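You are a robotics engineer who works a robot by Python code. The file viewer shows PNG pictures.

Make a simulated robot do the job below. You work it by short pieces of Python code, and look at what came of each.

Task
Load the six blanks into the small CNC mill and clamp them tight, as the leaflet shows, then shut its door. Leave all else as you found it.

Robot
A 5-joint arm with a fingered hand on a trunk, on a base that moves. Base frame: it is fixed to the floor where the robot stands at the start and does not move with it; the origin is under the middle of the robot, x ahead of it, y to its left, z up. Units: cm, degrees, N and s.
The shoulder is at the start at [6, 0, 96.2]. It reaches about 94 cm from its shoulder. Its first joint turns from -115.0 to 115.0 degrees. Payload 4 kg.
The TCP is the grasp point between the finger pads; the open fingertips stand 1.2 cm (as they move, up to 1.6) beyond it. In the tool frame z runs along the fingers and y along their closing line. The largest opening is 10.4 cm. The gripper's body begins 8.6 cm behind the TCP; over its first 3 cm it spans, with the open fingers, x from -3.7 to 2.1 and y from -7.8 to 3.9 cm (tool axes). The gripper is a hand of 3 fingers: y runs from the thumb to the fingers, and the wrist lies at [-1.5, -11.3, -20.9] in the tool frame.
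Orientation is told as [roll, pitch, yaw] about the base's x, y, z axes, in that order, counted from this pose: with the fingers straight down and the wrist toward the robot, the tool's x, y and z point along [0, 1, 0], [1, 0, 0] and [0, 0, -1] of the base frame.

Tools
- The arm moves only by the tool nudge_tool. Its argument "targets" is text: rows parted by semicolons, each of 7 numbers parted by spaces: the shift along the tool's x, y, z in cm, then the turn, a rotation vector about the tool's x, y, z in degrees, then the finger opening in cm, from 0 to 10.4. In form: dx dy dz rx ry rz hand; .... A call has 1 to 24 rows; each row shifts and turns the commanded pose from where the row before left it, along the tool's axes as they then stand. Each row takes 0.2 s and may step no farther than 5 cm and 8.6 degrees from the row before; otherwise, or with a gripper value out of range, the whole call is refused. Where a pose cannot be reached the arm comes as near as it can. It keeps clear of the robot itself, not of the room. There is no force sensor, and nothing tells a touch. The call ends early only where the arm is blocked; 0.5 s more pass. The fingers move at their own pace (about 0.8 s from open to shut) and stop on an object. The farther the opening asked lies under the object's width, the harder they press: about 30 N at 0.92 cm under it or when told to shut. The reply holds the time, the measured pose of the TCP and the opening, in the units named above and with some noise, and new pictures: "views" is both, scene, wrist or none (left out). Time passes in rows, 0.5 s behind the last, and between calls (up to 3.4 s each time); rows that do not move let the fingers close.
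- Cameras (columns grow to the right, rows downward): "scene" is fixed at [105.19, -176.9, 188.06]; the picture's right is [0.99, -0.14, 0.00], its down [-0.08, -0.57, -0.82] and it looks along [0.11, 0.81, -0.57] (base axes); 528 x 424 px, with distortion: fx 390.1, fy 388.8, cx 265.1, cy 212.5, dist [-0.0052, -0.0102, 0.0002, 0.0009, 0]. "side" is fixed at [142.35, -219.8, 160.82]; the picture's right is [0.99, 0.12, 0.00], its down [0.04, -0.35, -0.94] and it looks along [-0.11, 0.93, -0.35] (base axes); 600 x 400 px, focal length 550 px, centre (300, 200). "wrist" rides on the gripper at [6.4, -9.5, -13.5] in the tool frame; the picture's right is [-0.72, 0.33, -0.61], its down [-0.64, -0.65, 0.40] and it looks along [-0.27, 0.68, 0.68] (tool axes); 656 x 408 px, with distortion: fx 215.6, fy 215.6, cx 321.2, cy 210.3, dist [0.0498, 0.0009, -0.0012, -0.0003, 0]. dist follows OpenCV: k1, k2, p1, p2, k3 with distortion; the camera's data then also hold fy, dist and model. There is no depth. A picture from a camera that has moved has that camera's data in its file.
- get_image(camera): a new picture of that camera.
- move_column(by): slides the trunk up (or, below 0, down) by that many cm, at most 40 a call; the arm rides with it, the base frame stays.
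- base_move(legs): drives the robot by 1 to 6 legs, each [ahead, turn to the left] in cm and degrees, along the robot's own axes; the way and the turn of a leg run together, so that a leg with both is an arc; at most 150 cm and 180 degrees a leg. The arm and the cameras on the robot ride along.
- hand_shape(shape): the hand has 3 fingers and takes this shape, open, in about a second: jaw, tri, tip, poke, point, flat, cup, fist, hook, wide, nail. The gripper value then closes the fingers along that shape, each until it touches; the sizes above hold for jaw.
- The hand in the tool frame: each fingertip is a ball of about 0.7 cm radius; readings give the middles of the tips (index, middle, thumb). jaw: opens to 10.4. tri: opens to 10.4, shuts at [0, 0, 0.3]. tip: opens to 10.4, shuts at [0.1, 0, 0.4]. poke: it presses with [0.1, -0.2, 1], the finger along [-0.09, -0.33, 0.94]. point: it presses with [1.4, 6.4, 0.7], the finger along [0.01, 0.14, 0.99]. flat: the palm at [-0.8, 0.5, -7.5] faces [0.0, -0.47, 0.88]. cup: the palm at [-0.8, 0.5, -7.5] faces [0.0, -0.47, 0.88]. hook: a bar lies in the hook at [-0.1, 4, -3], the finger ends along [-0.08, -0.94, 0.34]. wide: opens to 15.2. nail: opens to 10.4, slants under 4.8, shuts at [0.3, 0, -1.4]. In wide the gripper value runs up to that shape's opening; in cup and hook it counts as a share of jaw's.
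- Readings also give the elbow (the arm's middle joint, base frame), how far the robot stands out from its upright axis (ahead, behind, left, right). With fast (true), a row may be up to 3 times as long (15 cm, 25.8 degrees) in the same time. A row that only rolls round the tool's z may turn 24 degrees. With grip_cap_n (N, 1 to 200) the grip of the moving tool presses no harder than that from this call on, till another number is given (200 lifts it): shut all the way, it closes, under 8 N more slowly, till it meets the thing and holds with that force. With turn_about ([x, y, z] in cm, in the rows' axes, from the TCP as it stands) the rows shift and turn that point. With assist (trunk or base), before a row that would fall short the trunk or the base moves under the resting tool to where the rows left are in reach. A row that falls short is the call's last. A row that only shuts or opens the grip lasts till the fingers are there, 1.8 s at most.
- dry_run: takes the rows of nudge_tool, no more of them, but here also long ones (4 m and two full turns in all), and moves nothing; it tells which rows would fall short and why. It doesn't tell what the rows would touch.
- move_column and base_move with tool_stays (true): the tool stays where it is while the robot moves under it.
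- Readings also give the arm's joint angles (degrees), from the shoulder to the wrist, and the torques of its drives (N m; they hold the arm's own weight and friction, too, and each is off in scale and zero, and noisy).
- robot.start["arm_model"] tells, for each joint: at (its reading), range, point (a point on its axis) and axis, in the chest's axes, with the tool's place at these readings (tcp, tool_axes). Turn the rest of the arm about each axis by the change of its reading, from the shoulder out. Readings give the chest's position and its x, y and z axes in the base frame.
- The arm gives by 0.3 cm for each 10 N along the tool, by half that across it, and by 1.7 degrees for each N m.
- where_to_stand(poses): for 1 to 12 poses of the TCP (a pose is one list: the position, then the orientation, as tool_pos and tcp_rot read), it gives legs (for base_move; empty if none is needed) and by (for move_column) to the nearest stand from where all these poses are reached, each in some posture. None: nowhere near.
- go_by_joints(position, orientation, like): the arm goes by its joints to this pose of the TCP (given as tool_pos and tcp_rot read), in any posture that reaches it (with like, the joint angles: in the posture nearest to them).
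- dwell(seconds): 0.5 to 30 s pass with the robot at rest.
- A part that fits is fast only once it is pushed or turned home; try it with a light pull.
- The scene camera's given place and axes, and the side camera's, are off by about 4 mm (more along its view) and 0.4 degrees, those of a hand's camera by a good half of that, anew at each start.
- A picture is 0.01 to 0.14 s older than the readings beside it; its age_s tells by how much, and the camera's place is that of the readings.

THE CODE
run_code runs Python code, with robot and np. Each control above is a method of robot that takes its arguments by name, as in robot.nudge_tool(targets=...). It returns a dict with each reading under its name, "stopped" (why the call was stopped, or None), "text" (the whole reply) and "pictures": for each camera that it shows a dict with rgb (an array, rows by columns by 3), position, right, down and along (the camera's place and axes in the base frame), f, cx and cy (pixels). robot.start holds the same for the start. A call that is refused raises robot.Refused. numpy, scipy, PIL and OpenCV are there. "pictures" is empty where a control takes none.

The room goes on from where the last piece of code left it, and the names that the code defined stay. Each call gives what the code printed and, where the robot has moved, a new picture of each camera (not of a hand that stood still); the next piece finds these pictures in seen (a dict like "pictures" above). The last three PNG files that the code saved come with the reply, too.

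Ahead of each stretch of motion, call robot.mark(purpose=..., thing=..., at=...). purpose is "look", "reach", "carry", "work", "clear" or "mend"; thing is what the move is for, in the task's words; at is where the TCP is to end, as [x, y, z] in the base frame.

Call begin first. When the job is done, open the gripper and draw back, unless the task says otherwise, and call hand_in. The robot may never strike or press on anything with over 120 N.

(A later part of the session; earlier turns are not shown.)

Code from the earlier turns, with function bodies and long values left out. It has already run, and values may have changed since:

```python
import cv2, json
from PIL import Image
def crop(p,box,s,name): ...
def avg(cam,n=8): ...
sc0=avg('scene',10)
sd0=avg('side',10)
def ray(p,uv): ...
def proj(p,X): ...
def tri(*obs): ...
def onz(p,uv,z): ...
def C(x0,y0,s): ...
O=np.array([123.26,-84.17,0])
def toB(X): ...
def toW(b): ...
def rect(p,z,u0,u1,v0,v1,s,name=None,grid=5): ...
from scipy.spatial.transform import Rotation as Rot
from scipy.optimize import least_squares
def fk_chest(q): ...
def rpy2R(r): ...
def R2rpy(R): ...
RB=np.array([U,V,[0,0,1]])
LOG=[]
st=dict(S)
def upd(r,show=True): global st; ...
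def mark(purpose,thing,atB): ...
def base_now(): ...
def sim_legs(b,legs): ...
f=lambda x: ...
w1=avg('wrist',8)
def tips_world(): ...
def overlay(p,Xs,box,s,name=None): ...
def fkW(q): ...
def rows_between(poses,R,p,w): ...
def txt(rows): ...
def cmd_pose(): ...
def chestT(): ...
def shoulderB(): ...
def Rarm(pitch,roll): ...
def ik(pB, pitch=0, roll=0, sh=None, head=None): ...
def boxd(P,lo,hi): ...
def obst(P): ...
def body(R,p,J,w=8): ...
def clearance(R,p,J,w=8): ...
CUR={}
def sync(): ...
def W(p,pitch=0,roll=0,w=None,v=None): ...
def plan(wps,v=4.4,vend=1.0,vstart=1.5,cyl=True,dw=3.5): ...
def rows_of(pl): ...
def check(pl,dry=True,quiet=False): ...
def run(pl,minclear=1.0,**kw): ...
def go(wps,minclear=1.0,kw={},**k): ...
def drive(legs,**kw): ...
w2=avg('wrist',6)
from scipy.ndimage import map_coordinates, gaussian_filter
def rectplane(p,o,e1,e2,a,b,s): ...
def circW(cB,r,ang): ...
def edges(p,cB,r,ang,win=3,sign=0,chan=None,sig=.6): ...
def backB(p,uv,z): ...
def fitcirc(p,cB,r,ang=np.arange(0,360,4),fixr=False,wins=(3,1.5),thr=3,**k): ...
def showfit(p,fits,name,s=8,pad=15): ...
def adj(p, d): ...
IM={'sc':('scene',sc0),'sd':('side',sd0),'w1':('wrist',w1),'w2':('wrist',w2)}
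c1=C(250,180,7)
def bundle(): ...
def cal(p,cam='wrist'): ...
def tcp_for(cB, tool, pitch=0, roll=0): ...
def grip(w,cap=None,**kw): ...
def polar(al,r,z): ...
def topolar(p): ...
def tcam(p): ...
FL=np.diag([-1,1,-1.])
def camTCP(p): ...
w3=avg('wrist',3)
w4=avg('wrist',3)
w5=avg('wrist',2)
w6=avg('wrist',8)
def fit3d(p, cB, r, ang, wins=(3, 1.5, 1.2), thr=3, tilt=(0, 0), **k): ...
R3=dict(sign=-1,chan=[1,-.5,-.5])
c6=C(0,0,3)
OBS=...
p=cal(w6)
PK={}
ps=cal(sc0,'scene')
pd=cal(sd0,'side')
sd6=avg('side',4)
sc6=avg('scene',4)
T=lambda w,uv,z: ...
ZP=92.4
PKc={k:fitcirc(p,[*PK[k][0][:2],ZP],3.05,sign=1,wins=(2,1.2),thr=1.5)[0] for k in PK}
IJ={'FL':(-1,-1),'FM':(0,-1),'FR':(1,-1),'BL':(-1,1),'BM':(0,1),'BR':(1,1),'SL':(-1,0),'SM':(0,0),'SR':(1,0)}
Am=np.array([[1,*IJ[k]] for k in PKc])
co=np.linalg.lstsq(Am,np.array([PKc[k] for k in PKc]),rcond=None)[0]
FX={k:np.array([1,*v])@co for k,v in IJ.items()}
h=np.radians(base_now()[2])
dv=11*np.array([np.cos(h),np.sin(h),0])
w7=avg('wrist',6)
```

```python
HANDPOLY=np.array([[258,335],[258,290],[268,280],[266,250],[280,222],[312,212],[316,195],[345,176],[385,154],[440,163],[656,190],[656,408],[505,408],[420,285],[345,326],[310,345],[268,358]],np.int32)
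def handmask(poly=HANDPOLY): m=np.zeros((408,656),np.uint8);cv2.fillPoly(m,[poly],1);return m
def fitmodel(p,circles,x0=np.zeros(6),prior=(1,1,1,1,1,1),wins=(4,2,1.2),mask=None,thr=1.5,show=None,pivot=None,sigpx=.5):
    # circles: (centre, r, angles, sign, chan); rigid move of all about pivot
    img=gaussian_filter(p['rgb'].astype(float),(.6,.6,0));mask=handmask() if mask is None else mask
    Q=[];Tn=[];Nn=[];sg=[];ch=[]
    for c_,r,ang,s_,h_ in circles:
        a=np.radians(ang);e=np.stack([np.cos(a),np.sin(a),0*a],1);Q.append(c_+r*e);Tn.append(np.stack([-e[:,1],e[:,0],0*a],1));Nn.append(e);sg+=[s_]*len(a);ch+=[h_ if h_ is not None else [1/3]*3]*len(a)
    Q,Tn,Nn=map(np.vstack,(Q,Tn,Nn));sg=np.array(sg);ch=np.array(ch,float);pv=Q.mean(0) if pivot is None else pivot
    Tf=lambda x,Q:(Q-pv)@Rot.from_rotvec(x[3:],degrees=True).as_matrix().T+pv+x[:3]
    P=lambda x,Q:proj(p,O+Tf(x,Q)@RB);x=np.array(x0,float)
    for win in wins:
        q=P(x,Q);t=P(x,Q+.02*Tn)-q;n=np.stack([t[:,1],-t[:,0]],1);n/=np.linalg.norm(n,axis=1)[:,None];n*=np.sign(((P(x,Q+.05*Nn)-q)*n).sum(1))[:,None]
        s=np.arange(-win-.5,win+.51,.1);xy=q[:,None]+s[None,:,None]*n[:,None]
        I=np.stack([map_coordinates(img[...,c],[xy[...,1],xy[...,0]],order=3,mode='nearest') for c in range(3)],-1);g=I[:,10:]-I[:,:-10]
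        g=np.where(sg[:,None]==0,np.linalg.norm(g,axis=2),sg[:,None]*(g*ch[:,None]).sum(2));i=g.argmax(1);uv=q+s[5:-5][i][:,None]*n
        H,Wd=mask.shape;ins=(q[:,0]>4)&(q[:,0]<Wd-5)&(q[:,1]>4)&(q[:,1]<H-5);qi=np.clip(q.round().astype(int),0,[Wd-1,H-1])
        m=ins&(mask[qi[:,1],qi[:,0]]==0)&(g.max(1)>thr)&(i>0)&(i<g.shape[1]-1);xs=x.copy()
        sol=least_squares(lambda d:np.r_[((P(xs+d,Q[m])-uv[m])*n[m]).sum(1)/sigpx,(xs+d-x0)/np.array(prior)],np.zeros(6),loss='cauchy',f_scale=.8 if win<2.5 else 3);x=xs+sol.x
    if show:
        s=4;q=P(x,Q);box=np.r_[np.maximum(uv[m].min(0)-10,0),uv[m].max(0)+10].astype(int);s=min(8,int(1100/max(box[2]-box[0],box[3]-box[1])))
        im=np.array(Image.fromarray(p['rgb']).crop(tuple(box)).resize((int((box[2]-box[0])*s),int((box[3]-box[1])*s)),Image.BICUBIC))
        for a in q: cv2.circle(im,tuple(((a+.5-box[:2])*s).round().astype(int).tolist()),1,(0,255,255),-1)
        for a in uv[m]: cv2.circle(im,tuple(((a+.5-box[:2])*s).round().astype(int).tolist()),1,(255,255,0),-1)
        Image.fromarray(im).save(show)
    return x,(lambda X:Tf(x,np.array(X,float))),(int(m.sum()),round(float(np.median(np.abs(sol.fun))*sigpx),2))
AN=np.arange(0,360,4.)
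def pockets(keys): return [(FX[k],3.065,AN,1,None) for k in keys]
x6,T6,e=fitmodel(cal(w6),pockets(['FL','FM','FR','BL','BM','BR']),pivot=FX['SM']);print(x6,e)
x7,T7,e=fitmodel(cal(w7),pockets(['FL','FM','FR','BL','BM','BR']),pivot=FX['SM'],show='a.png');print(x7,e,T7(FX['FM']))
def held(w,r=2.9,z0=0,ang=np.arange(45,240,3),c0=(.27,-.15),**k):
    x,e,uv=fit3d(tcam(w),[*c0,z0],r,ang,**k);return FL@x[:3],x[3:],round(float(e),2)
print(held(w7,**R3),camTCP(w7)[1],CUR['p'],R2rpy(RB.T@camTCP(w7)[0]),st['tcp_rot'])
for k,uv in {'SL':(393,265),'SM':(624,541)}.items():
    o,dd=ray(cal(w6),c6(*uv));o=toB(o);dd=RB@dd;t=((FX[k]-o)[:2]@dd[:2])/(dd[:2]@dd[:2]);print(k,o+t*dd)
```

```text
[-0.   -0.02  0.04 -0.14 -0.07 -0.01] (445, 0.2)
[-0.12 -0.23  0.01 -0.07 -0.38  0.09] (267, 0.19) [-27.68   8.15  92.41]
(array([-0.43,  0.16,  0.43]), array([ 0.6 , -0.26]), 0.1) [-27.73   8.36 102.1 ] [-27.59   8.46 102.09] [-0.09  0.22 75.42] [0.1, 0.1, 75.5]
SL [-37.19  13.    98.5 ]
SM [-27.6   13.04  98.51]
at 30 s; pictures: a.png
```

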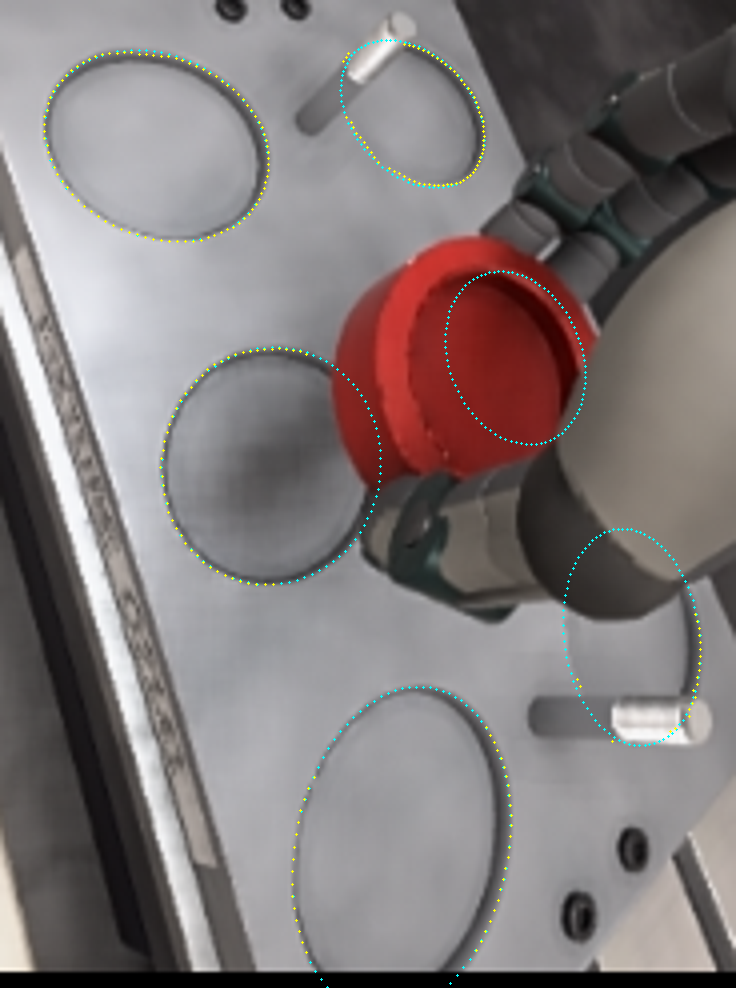

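```python
for dz in (.3,.4,.5,.6): print(dz,fitcirc(cal(w6),FX['FL']-[0,0,dz],2.98,sign=-1,wins=(2,1.2),fixr=True,ang=np.arange(110,220,4))[0]-FX['FL'])
TR=np.array([-.27,-.08,.1])
def actual(n=2):
    w=avg('wrist',n);R,p=camTCP(w);return w,R,p
tgt=T7(FX['FM']);g=tcp_for(tgt+[0,0,2.3],TR)
go([W(g+[.07,.05,4]),W(g+[.07,.05,0],v=1.6)],vend=.6)
w8,R,pa=actual(4)
x8,T8,e=fitmodel(cal(w8),pockets(['FL','FR','BL','BM','BR']),x0=x7,pivot=FX['SM'],prior=(.5,.5,.5,.3,.3,.3));print(x8,e)
print('ring',pa+R@TR,'pocket',T8(FX['FM']),held(w8,**R3))
overlay(cal(w8),np.vstack([circW(T8(FX['FM']),3.03,AN[::2]),circW(pa+R@TR-[0,0,1.6],2.9,AN[::3])]),(230,180,380,330),7,'a.png');crop(w8,(230,180,380,330),7,'b.png')
```

```text
0.3 [ 0.23 -0.08 -0.3 ]
0.4 [ 0.16 -0.05 -0.4 ]
0.5 [ 0.08 -0.03 -0.5 ]
0.6 [ 0.   0.  -0.6]
t 31.3 stop None | tcpB [-27.91   8.15  94.85] w 4.89 q [-87.1, 36.9, 95.4, 10.8, 0.2] | base [  6.19 -45.88 111.99] 39.6
[ 0.06 -0.11  0.19 -0.48 -0.33 -0.19] (229, 0.18)
ring [-27.8    8.22  94.88] pocket [-27.52   8.27  92.63] (array([-0.49,  0.32,  0.62]), array([ 1.44, -0.89]), 0.09)
at 31 s; pictures: scene, wrist, side, a.png, b.png
```

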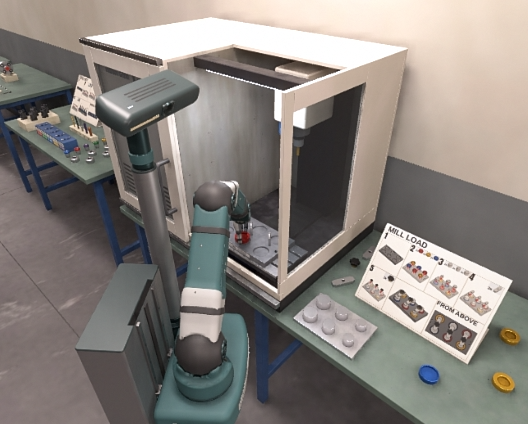

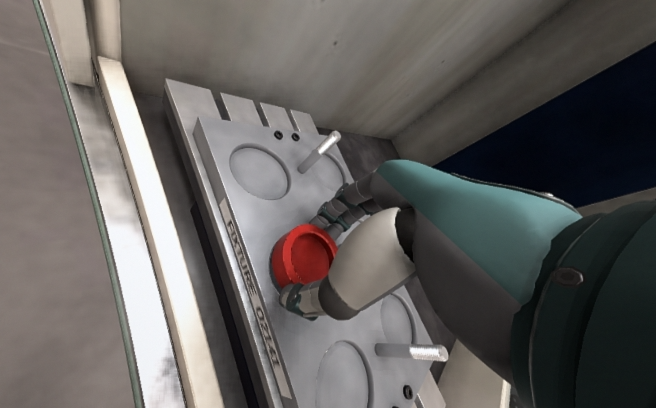

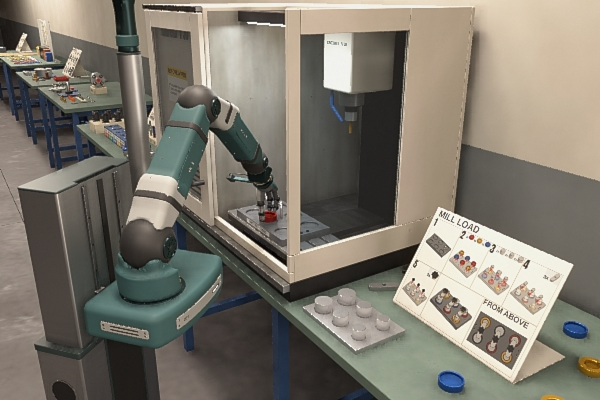

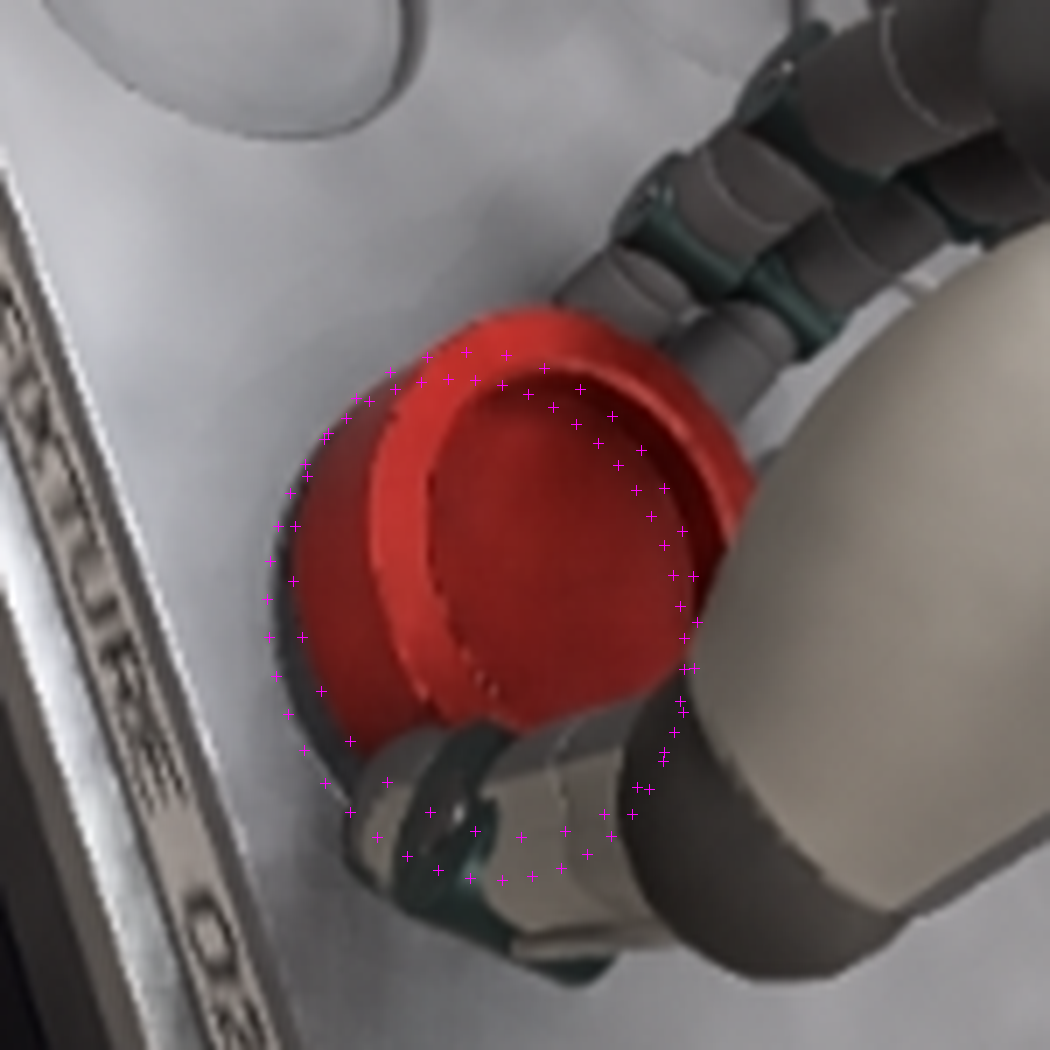

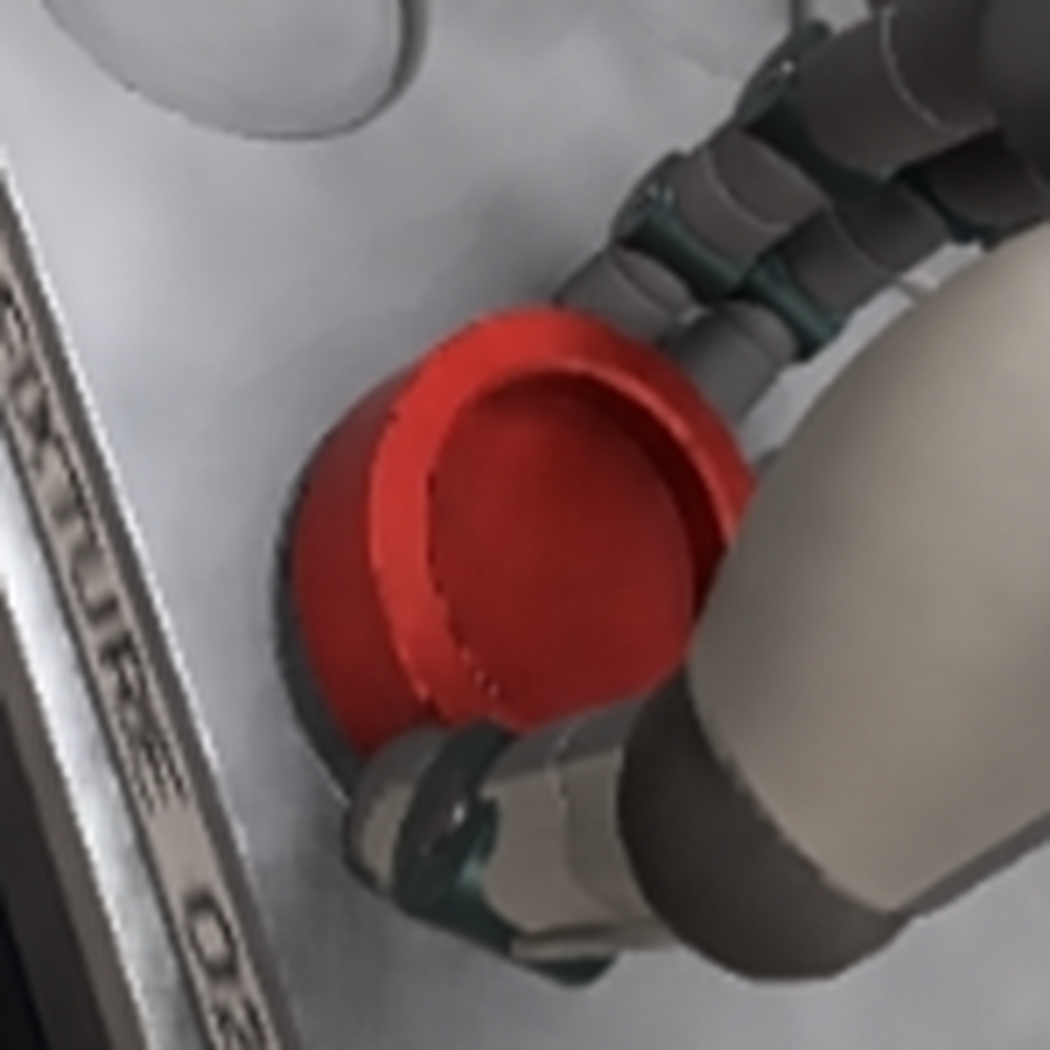

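```python
def sample(p,img,P,Pt,Pn,win,sg,ch,mask,thr):
    q=proj(p,O+P@RB);t=proj(p,O+Pt@RB)-q;n=np.stack([t[:,1],-t[:,0]],1);n/=np.linalg.norm(n,axis=1)[:,None];n*=np.sign(((proj(p,O+Pn@RB)-q)*n).sum(1))[:,None]
    s=np.arange(-win-.5,win+.51,.1);xy=q[:,None]+s[None,:,None]*n[:,None]
    I=np.stack([map_coordinates(img[...,c],[xy[...,1],xy[...,0]],order=3,mode='nearest') for c in range(3)],-1);g=I[:,10:]-I[:,:-10]
    g=np.where(sg[:,None]==0,np.linalg.norm(g,axis=2),sg[:,None]*(g*ch[:,None]).sum(2));i=g.argmax(1);uv=q+s[5:-5][i][:,None]*n
    H,Wd=mask.shape;front=((O+P@RB-p['position'])@p['along'])>3;ins=(q[:,0]>4)&(q[:,0]<Wd-5)&(q[:,1]>4)&(q[:,1]<H-5)&front;qi=np.clip(np.nan_to_num(q).round(),0,[Wd-1,H-1]).astype(int)
    return uv,n,ins&(mask[qi[:,1],qi[:,0]]==0)&(g.max(1)>thr)&(i>0)&(i<g.shape[1]-1)
def Fc(c_,r,ang=AN,sg=0,ch=None):
    a=np.radians(ang);e=np.stack([np.cos(a),np.sin(a),0*a],1);return (np.array(c_)+r*e,np.stack([-e[:,1],e[:,0],0*a],1),e,np.full(len(a),sg),np.tile(ch if ch is not None else [1/3]*3,(len(a),1)))
def Fl(a,b,n,sg=0,ch=None,nrm=None):
    a,b=np.array(a,float),np.array(b,float);t=(b-a)/np.linalg.norm(b-a);nr=np.array([t[1],-t[0],0]) if nrm is None else np.array(nrm,float);return (a+np.linspace(.03,.97,n)[:,None]*(b-a),np.tile(t,(n,1)),np.tile(nr,(n,1)),np.full(n,sg),np.tile(ch if ch is not None else [1/3]*3,(n,1)))
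def cat(Fs): return [np.concatenate([f[i] for f in Fs]) for i in range(5)]
def rigid(x,pv): 
    R=Rot.from_rotvec(x[3:6],degrees=True).as_matrix();return lambda Q:(np.array(Q,float)-pv)@R.T+pv+x[:3]
def drawfit(p,q,uv,name,pad=10,maxs=8):
    box=np.r_[np.maximum(uv.min(0)-pad,0),uv.max(0)+pad].astype(int);s=min(maxs,1100/max(box[2]-box[0],box[3]-box[1]))
    im=np.array(Image.fromarray(p['rgb']).crop(tuple(box)).resize((int((box[2]-box[0])*s),int((box[3]-box[1])*s)),Image.BICUBIC))
    for pts_,col in((q,(0,255,255)),(uv,(255,255,0))):
        for a in np.clip(pts_,-999,2000): cv2.circle(im,tuple(((a+.5-box[:2])*s).round().astype(int).tolist()),1,col,-1)
    Image.fromarray(im).save(name)
def fitgen(ps,model,x0,prior,wins=(4,2,1.2),masks=None,thr=1.5,show=None,sigpx=.5):
    # model(x,i) -> features for picture i
    x0=np.array(x0,float);x=x0.copy();imgs=[gaussian_filter(p['rgb'].astype(float),(.6,.6,0)) for p in ps];masks=masks or [handmask()]*len(ps)
    for win in wins:
        D=[]
        for i,p in enumerate(ps):
            Q,Tn,Nn,sg,ch=model(x,i);D.append(sample(p,imgs[i],Q,Q+.02*Tn,Q+.05*Nn,win,sg,ch,masks[i],thr))
        xs=x.copy()
        def res(d): return np.concatenate([((proj(p,O+model(xs+d,i)[0][m]@RB)-uv[m])*n[m]).sum(1)/sigpx for i,(p,(uv,n,m)) in enumerate(zip(ps,D))]+[(xs+d-x0)/np.array(prior)])
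        nobs=sum(int(m.sum()) for _,_,m in D);fs=.8 if win<2.5 else 3
        def rho(z):
            z=z.copy();o=np.empty((3,len(z)));t=1+z/fs**2;o[0]=fs**2*np.log(t);o[1]=1/t;o[2]=-1/(t*t*fs**2);o[0,nobs:]=z[nobs:];o[1,nobs:]=1;o[2,nobs:]=0;return o
        sol=least_squares(res,np.zeros(len(x)),loss=rho);x=xs+sol.x
    if show: drawfit(ps[-1],proj(ps[-1],O+model(x,len(ps)-1)[0]@RB),D[-1][0][D[-1][2]],show)
    return x,(nobs,round(float(np.median(np.abs(sol.fun[:nobs]))*sigpx),2))
PC=FX['SM'].copy()
def platefeat(g,keys,sides='LBRF'):
    pv,hu,hv,su,sv,sh,sr,pr=g;F=[Fc([IJ[k][0]*9.6,IJ[k][1]*pv,0],pr,AN,1) for k in keys]
    cs={'F':([-hu,-hv,0],[hu,-hv,0]),'R':([hu,-hv,0],[hu,hv,0]),'B':([hu,hv,0],[-hu,hv,0]),'L':([-hu,hv,0],[-hu,-hv,0])}
    F+=[Fl(*cs[s],60 if s in 'FB' else 36,-1 if s in 'FB' else 0) for s in sides]
    F+=[Fc([a*su,b*sv,sh],sr,np.arange(0,360,15.),1) for a in(-1,1) for b in(-1,1)]
    return cat(F)
def placeF(F,x,pv):
    R=Rot.from_rotvec(x[3:6],degrees=True).as_matrix();return [F[0]@R.T+pv+x[:3],F[1]@R.T,F[2]@R.T,F[3],F[4]]
g0=[4.68,15.0,8.85,14.0,1.22,.08,.53,3.06];ALL=['FL','FM','FR','BL','BM','BR']
ps=[cal(w6),cal(w7),cal(w8)];yaw=[0,0,0,0,0,.24]
x,e=fitgen(ps,lambda x,i:placeF(platefeat(x[:8],ALL,'LBR'),x[8+6*i:],PC),np.r_[g0,x6+yaw,x7+yaw,x8+yaw],[.2]*8+[.5]*18,wins=(3,2,1.2),show='a.png')
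print(e,x[:8]);print(x[8:].reshape(3,6));PG=x[:8]
for i,w in enumerate((w6,w7,w8)):
    xx=x[8+6*i:14+6*i];pk=Rot.from_rotvec(xx[3:],degrees=True).apply([0,-PG[0],0])+PC+xx[:3];print(pk,camTCP(w)[1])
```

```text
(1366, 0.2) [ 4.7  15.06  8.94 13.9   1.2   0.26  0.54  3.07]
[[-0.02  0.01 -0.01 -0.51 -0.04  0.26]
 [-0.13 -0.21  0.01 -0.17 -0.3   0.36]
 [ 0.05 -0.08  0.18 -0.38 -0.12  0.21]]
[-27.57   8.37  92.43] [-17.    13.07 103.85]
[-27.68   8.15  92.42] [-27.73   8.36 102.1 ]
[-27.51   8.28  92.61] [-28.07   8.12  94.97]
at 31 s; pictures: a.png
```

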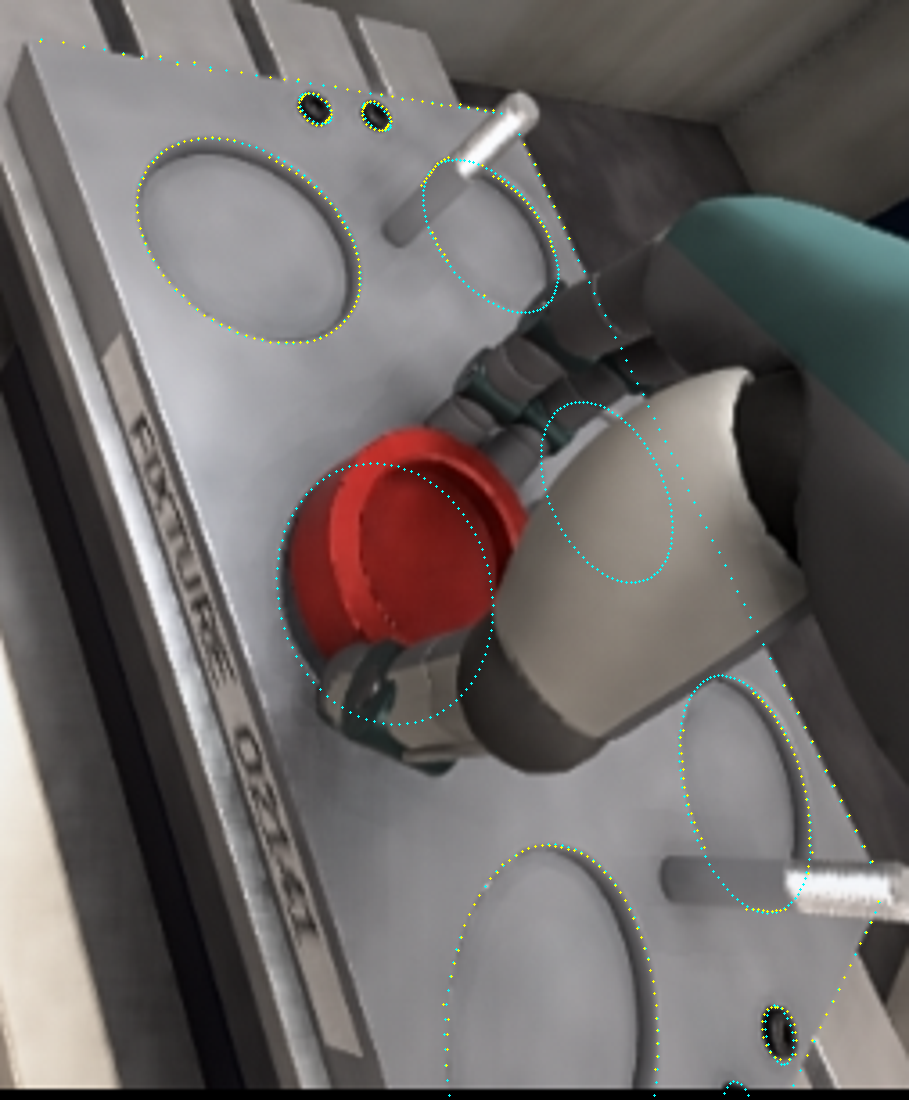

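```python
EMPTY=list(ALL)
XP=np.array([0,-.05,.05,-.35,-.15,.27])
def platefit(w,show=None,mask=None,wins=(4,2,1.2),extra=[],sides='LBR'):
    F=cat([platefeat(PG,EMPTY,sides)]+extra)
    x,e=fitgen([cal(w)],lambda x,i:placeF(F,x,PC),XP,[.5,.5,.4,.25,.25,.25],wins=wins,show=show,masks=[handmask() if mask is None else mask])
    R=Rot.from_rotvec(x[3:],degrees=True);return {k:R.apply([i*9.6,j*PG[0],0])+PC+x[:3] for k,(i,j) in IJ.items()},x,e
def rel(key,T,n=2,**k):
    w,R,pa=actual(n);P,x,e=platefit(w,**k);d=P[key]-(pa+R@T);print(key,'to go',d,'fit',x,e);return d,w
def step(d,n=None,w=None,pitch=None,roll=None,**kw):
    d=np.array(d,float);n=n or max(1,int(np.ceil(np.linalg.norm(d)/.5)));pl=[];p0=CUR['p'];pi0,r0,w0=CUR['pitch'],CUR['roll'],CUR['w']
    for t in np.linspace(0,1,n+1)[1:]:
        pi_=pi0 if pitch is None else pi0+(pitch-pi0)*t;r_=r0 if roll is None else r0+(roll-r0)*t
        R,q,J=ik(p0+d*t,pi_,r_);pl.append(dict(R=R,p=p0+d*t,q=q,J=J,w=w0 if w is None else w0+(w-w0)*t,pitch=pi_,roll=r_))
    return run(pl,minclear=.3,**kw)
step([.3,.08,-.45],2)
d,w9=rel('FM',TR)
crop(w9,(230,180,380,330),6,'b.png')
```

```text
t 32.0 stop None | tcpB [-27.66   8.17  94.49] w 4.91 q [-86.8, 37.1, 95.8, 10.2, -0.1] | base [  6.19 -45.88 111.98] 39.6
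FM to go [-0.04 -0.02 -1.98] fit [ 0.18 -0.04 -0.05 -0.35 -0.16  0.03] (369, 0.29)
at 32 s; pictures: scene, wrist, side, b.png
```

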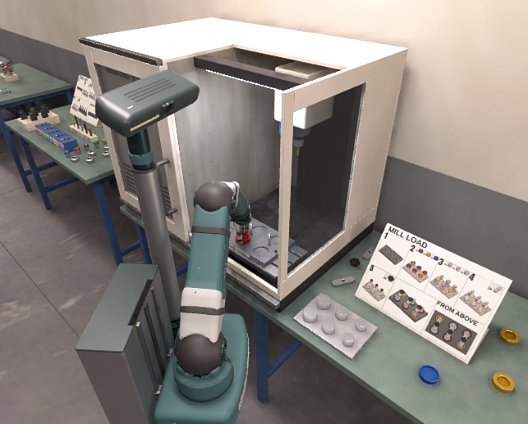

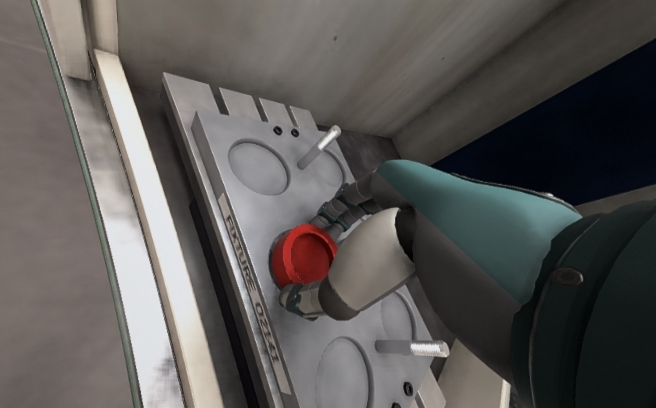

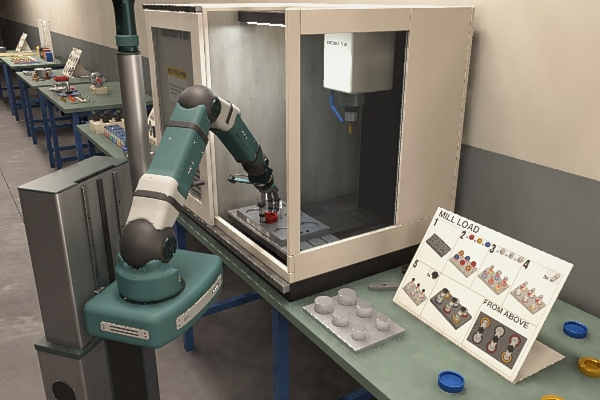

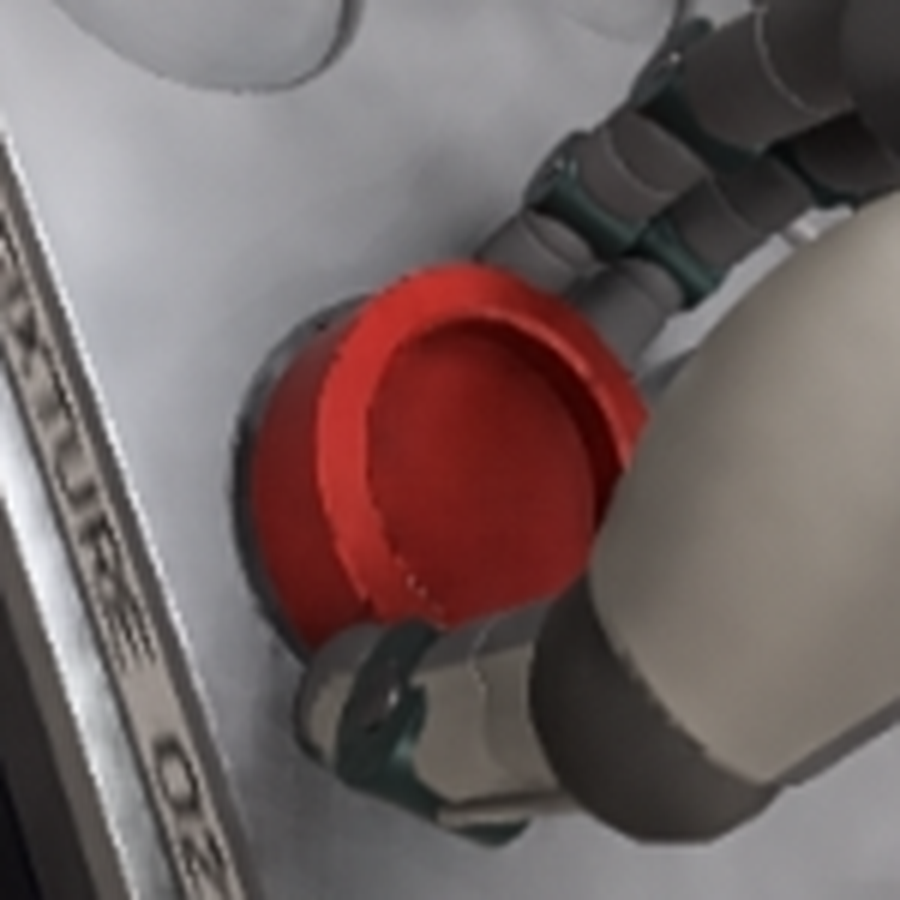

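```python
step([-.02,0,-.88],3)
d,w10=rel('FM',TR);print(st['joint torques'])
crop(w10,(230,180,380,330),6,'b.png')
```

```text
t 33.0 stop None | tcpB [-27.8    8.24  93.81] w 4.95 q [-86.8, 37.8, 95.9, 9.1, -0.1] | base [  6.19 -45.88 112.  ] 39.7
FM to go [-0.04 -0.02 -1.29] fit [ 0.04  0.01  0.08 -0.28 -0.16  0.15] (357, 0.29)
[0.41, -17.57, -0.66, -3.58, 0.07, 0.17, -0.02]
at 33 s; pictures: scene, wrist, side, b.png
```

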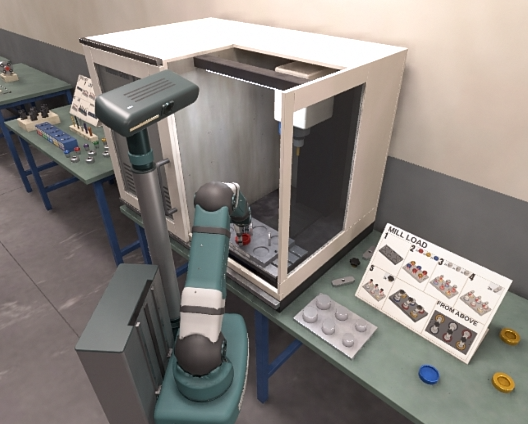

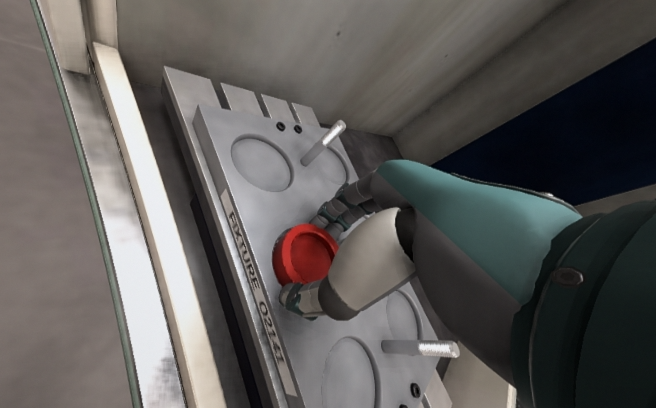

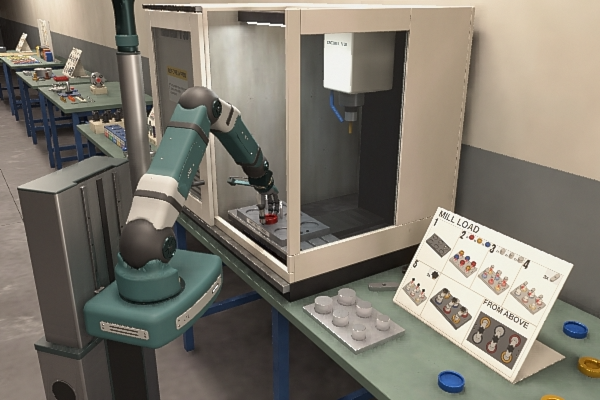

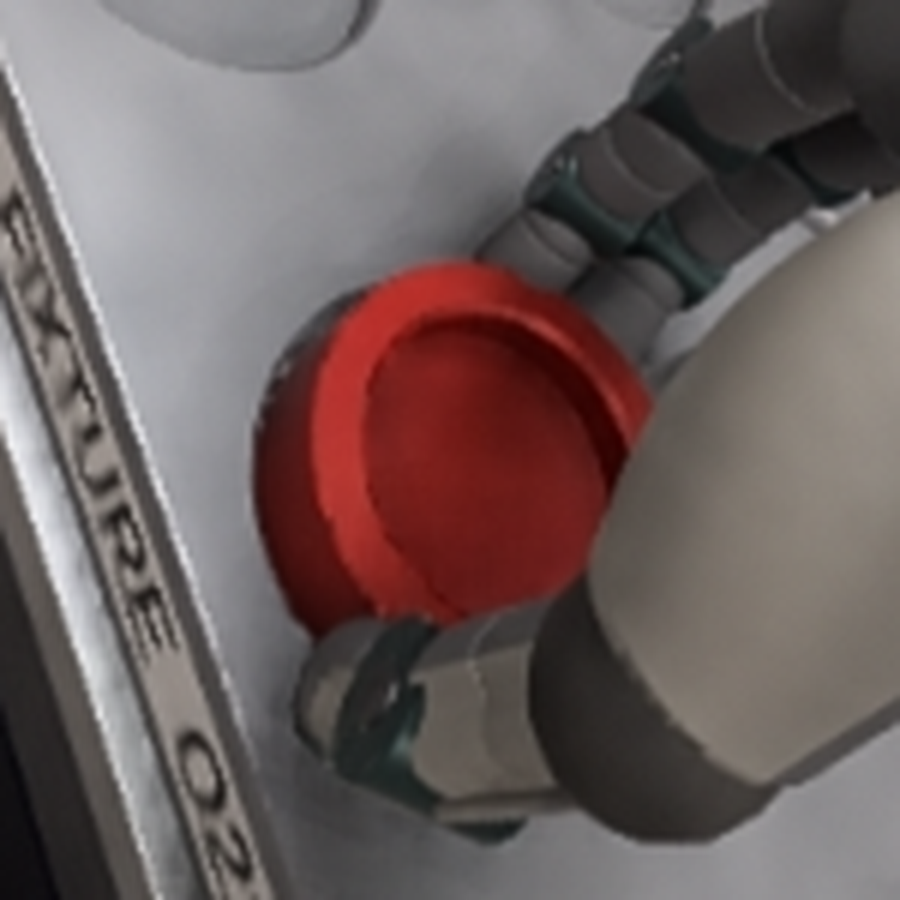

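```python
print([ (L['time'],L['joint torques']) for L in LOG[-4:]])
def ringfeat(rb,H=1.6,top=np.arange(45,240,3),bot=np.arange(165,245,3),bore=np.arange(-20,250,4),ch=(1,-.5,-.5)):
    return cat([Fc([0,0,0],2.9,top,-1,ch),Fc([0,0,-H],2.9,bot,-1,ch),Fc([0,0,0],rb,bore,1,ch)])
HM2=handmask(np.array([[270,335],[276,290],[284,281],[300,281],[326,275],[328,258],[338,240],[352,222],[385,154],[656,190],[656,408],[268,408]],np.int32))
def ringinhand(w,rb=2.19,x0=(.27,-.08,-.1,0,0,0),show=None,prior=(.3,.3,.3,5,5,.001),**k):
    F=ringfeat(rb,**k);x,e=fitgen([tcam(w)],lambda x,i:placeF(F,x,np.zeros(3)),x0,prior,wins=(3,1.5,1.2),masks=[HM2],show=show);return x,e
for w in (w4,w6,w7,w8,w9): print(ringinhand(w))
print(ringinhand(w10,show='a.png'))
for w in (w9,w10):
    P,x,e=platefit(w);R,pa=camTCP(w);pk=FL@(R.T@(P['FM']-pa));print('pocket in pseudo-tool',pk,fitcirc(tcam(w),pk,3.07,sign=1,fixr=True,wins=(1.5,1),ang=np.arange(150,235,3))[:3])
Image.fromarray(np.hstack([rect(tcam(w),z,-5,5,-5,5,55,grid=1) for w,z in((w9,-2.08),(w10,-1.39))])).save('b.png')
```

```text
[(29.9, [1.84, -21.98, -0.78, -7.61, 0.09, -0.85, 0.08]), (31.3, [-0.04, -23.47, -0.7, -6.92, 0.06, -0.85, 0.11]), (32.0, [0.04, -22.86, -0.82, -6.92, 0.04, -0.9, 0.1]), (33.0, [0.41, -17.57, -0.66, -3.58, 0.07, 0.17, -0.02])]
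(array([ 0.33, -0.02, -0.16,  0.48, -0.08, -0.  ]), (134, 0.2))
(array([ 0.31, -0.07, -0.15,  0.13,  0.23,  0.  ]), (135, 0.18))
(array([ 0.35, -0.03, -0.23,  0.23,  0.58, -0.  ]), (135, 0.2))
(array([ 0.35, -0.05, -0.2 ,  0.4 ,  0.61, -0.  ]), (135, 0.2))
(array([ 0.35, -0.04, -0.21,  0.37,  0.47, -0.  ]), (135, 0.2))
(array([ 0.34,  0.19, -0.39, -0.61, -3.47, -0.  ]), (133, 0.2))
pocket in pseudo-tool [ 0.23 -0.07 -2.08] (array([ 0.27,  0.04, -2.08]), 3.07, np.float64(0.010693562816048718))
pocket in pseudo-tool [ 0.22 -0.07 -1.39] (array([ 0.25, -0.  , -1.39]), 3.07, np.float64(0.009684683491478996))
at 33 s; pictures: a.png, b.png
```

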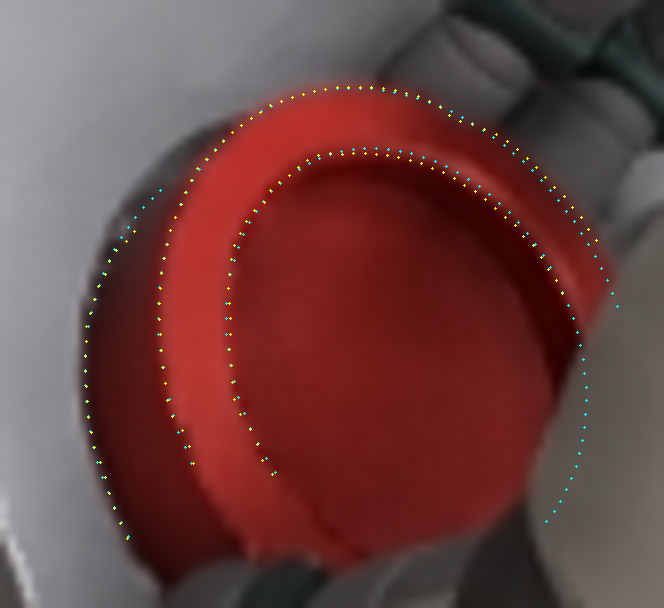

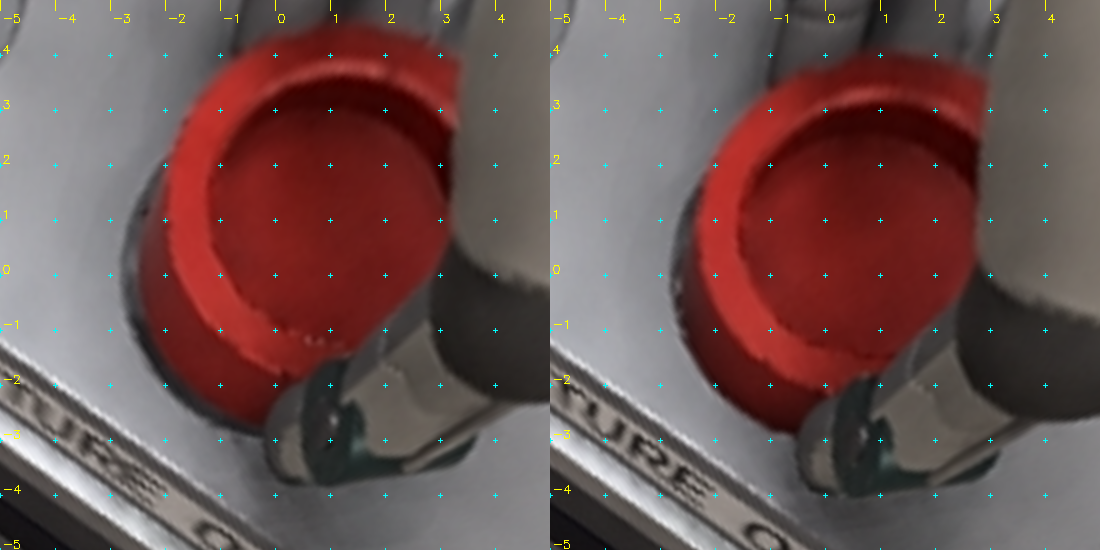

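```python
TR=np.array([-.35,-.05,.2])
step(CUR['R']@[.25,.04,0],2)
d,w11=rel('FM',TR);print(st['joint torques'],ringinhand(w11))
crop(w11,(230,180,380,330),6,'b.png')
```

```text
t 33.7 stop None | tcpB [-27.79   8.07  93.8 ] w 4.96 q [-87.0, 37.8, 96.0, 8.9, 0.1] | base [  6.2  -45.87 111.99] 39.6
FM to go [ 0.01 -0.04 -1.15] fit [ 0.08 -0.09  0.09 -0.46 -0.11  0.09] (364, 0.3)
[-2.08, -16.56, -0.79, -3.81, 0.05, 0.18, 0.12] (array([ 0.52,  0.35, -0.69,  2.43, -1.16,  0.  ]), (126, 0.2))
at 34 s; pictures: scene, wrist, side, b.png
```

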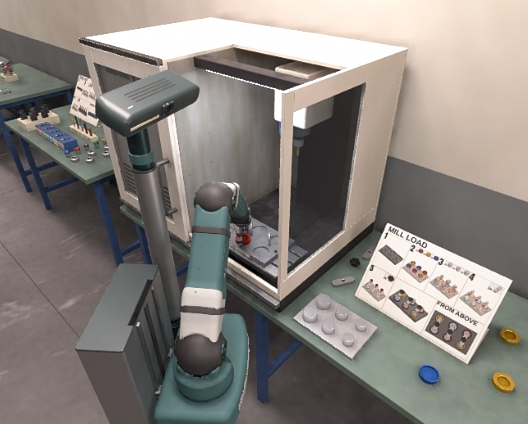

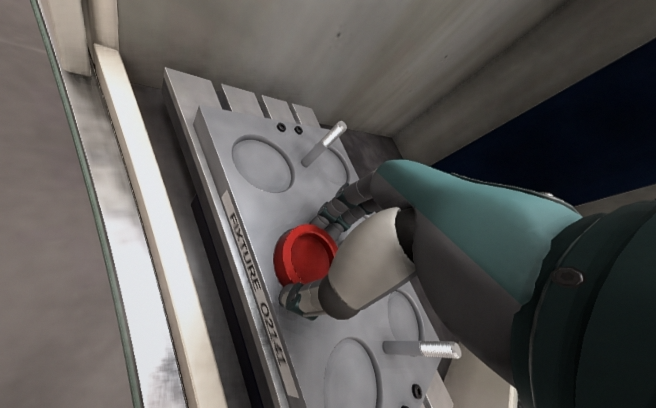

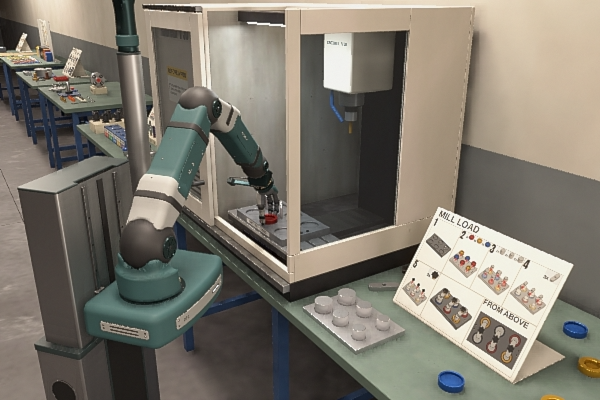

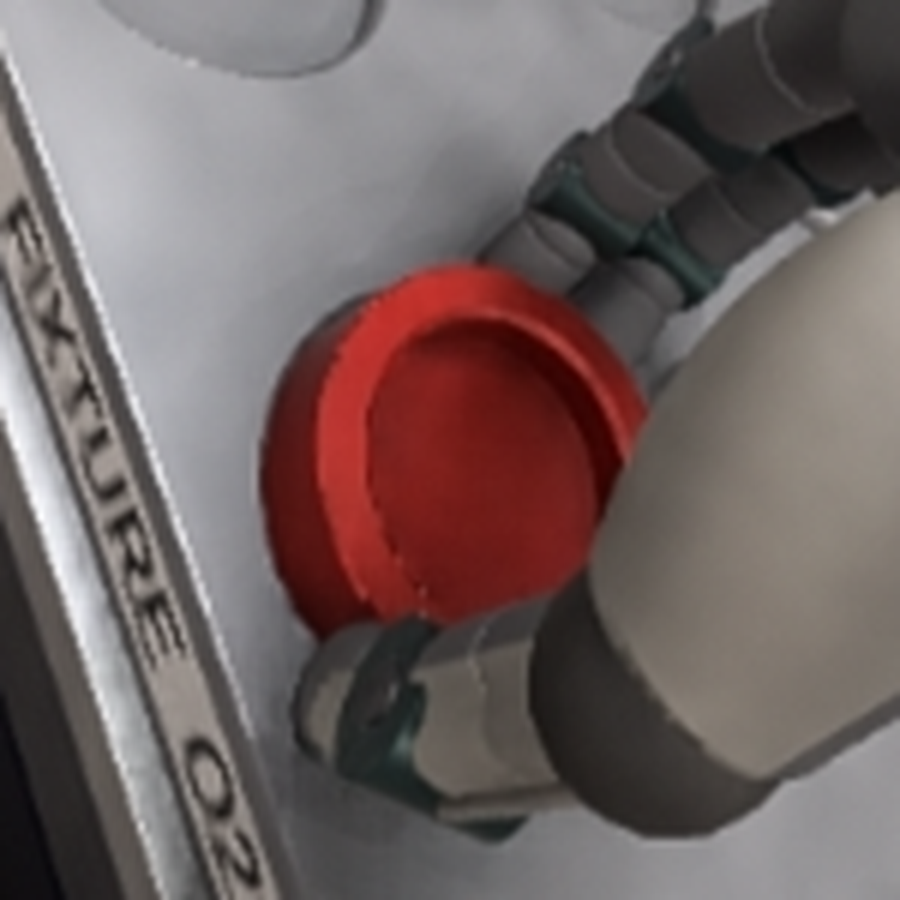

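```python
mark('clear','red ring',CUR['p']+[0,0,9])
step([0,0,.2],2,w=6.5)
go([W(CUR['p']+[0,0,2],w=6.6,v=2),W(CUR['p']+[0,0,9])],vstart=.7,vend=1.5)
EMPTY.remove('FM')
OPENPOLY=np.array([[262,345],[262,305],[290,283],[318,272],[325,250],[318,232],[310,205],[345,176],[385,154],[440,163],[656,190],[656,408],[505,408],[420,285],[345,330],[315,350],[268,358]],np.int32);HMO=handmask(OPENPOLY)
def seated(key,rb,ch=(1,-.5,-.5),w=None,show='a.png',h=1.1):
    w=w or avg('wrist',4);P,x,e=platefit(w,mask=HMO)
    F=cat([Fc([0,0,0],2.9,AN,-1,ch),Fc([0,0,0],rb,AN,1,ch)]);c0=P[key]+[0,0,h]
    y,e2=fitgen([cal(w)],lambda y,i:placeF(F,y,c0),np.r_[0,0,0,x[3:]],[.1,.1,.5,4,4,.001],wins=(3,1.5,1.2),masks=[HMO],show=show)
    print(key,'plate',x,e,'ring top off centre',y[:3]+[0,0,h],'tilt',y[3:5]-x[3:5],e2);return w
w12=seated('FM',2.19);crop(w12,(180,210,330,350),6,'b.png')
```

```text
t 34.6 stop None | tcpB [-27.97   8.    93.77] w 6.66 q [-87.1, 37.7, 96.2, 8.9, 0.1] | base [  6.19 -45.88 111.98] 39.7
t 36.0 stop None | tcpB [-27.89   7.71 102.86] w 6.59 q [-87.1, 29.3, 93.3, 20.3, 0.1] | base [  6.19 -45.88 111.98] 39.6
FM plate [-0.03 -0.04  0.08 -0.37 -0.2   0.26] (405, 0.19) ring top off centre [ 0.01 -0.06  1.2 ] tilt [-0.24  1.06] (147, 0.2)
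at 36 s; pictures: scene, wrist, side, a.png, b.png
```

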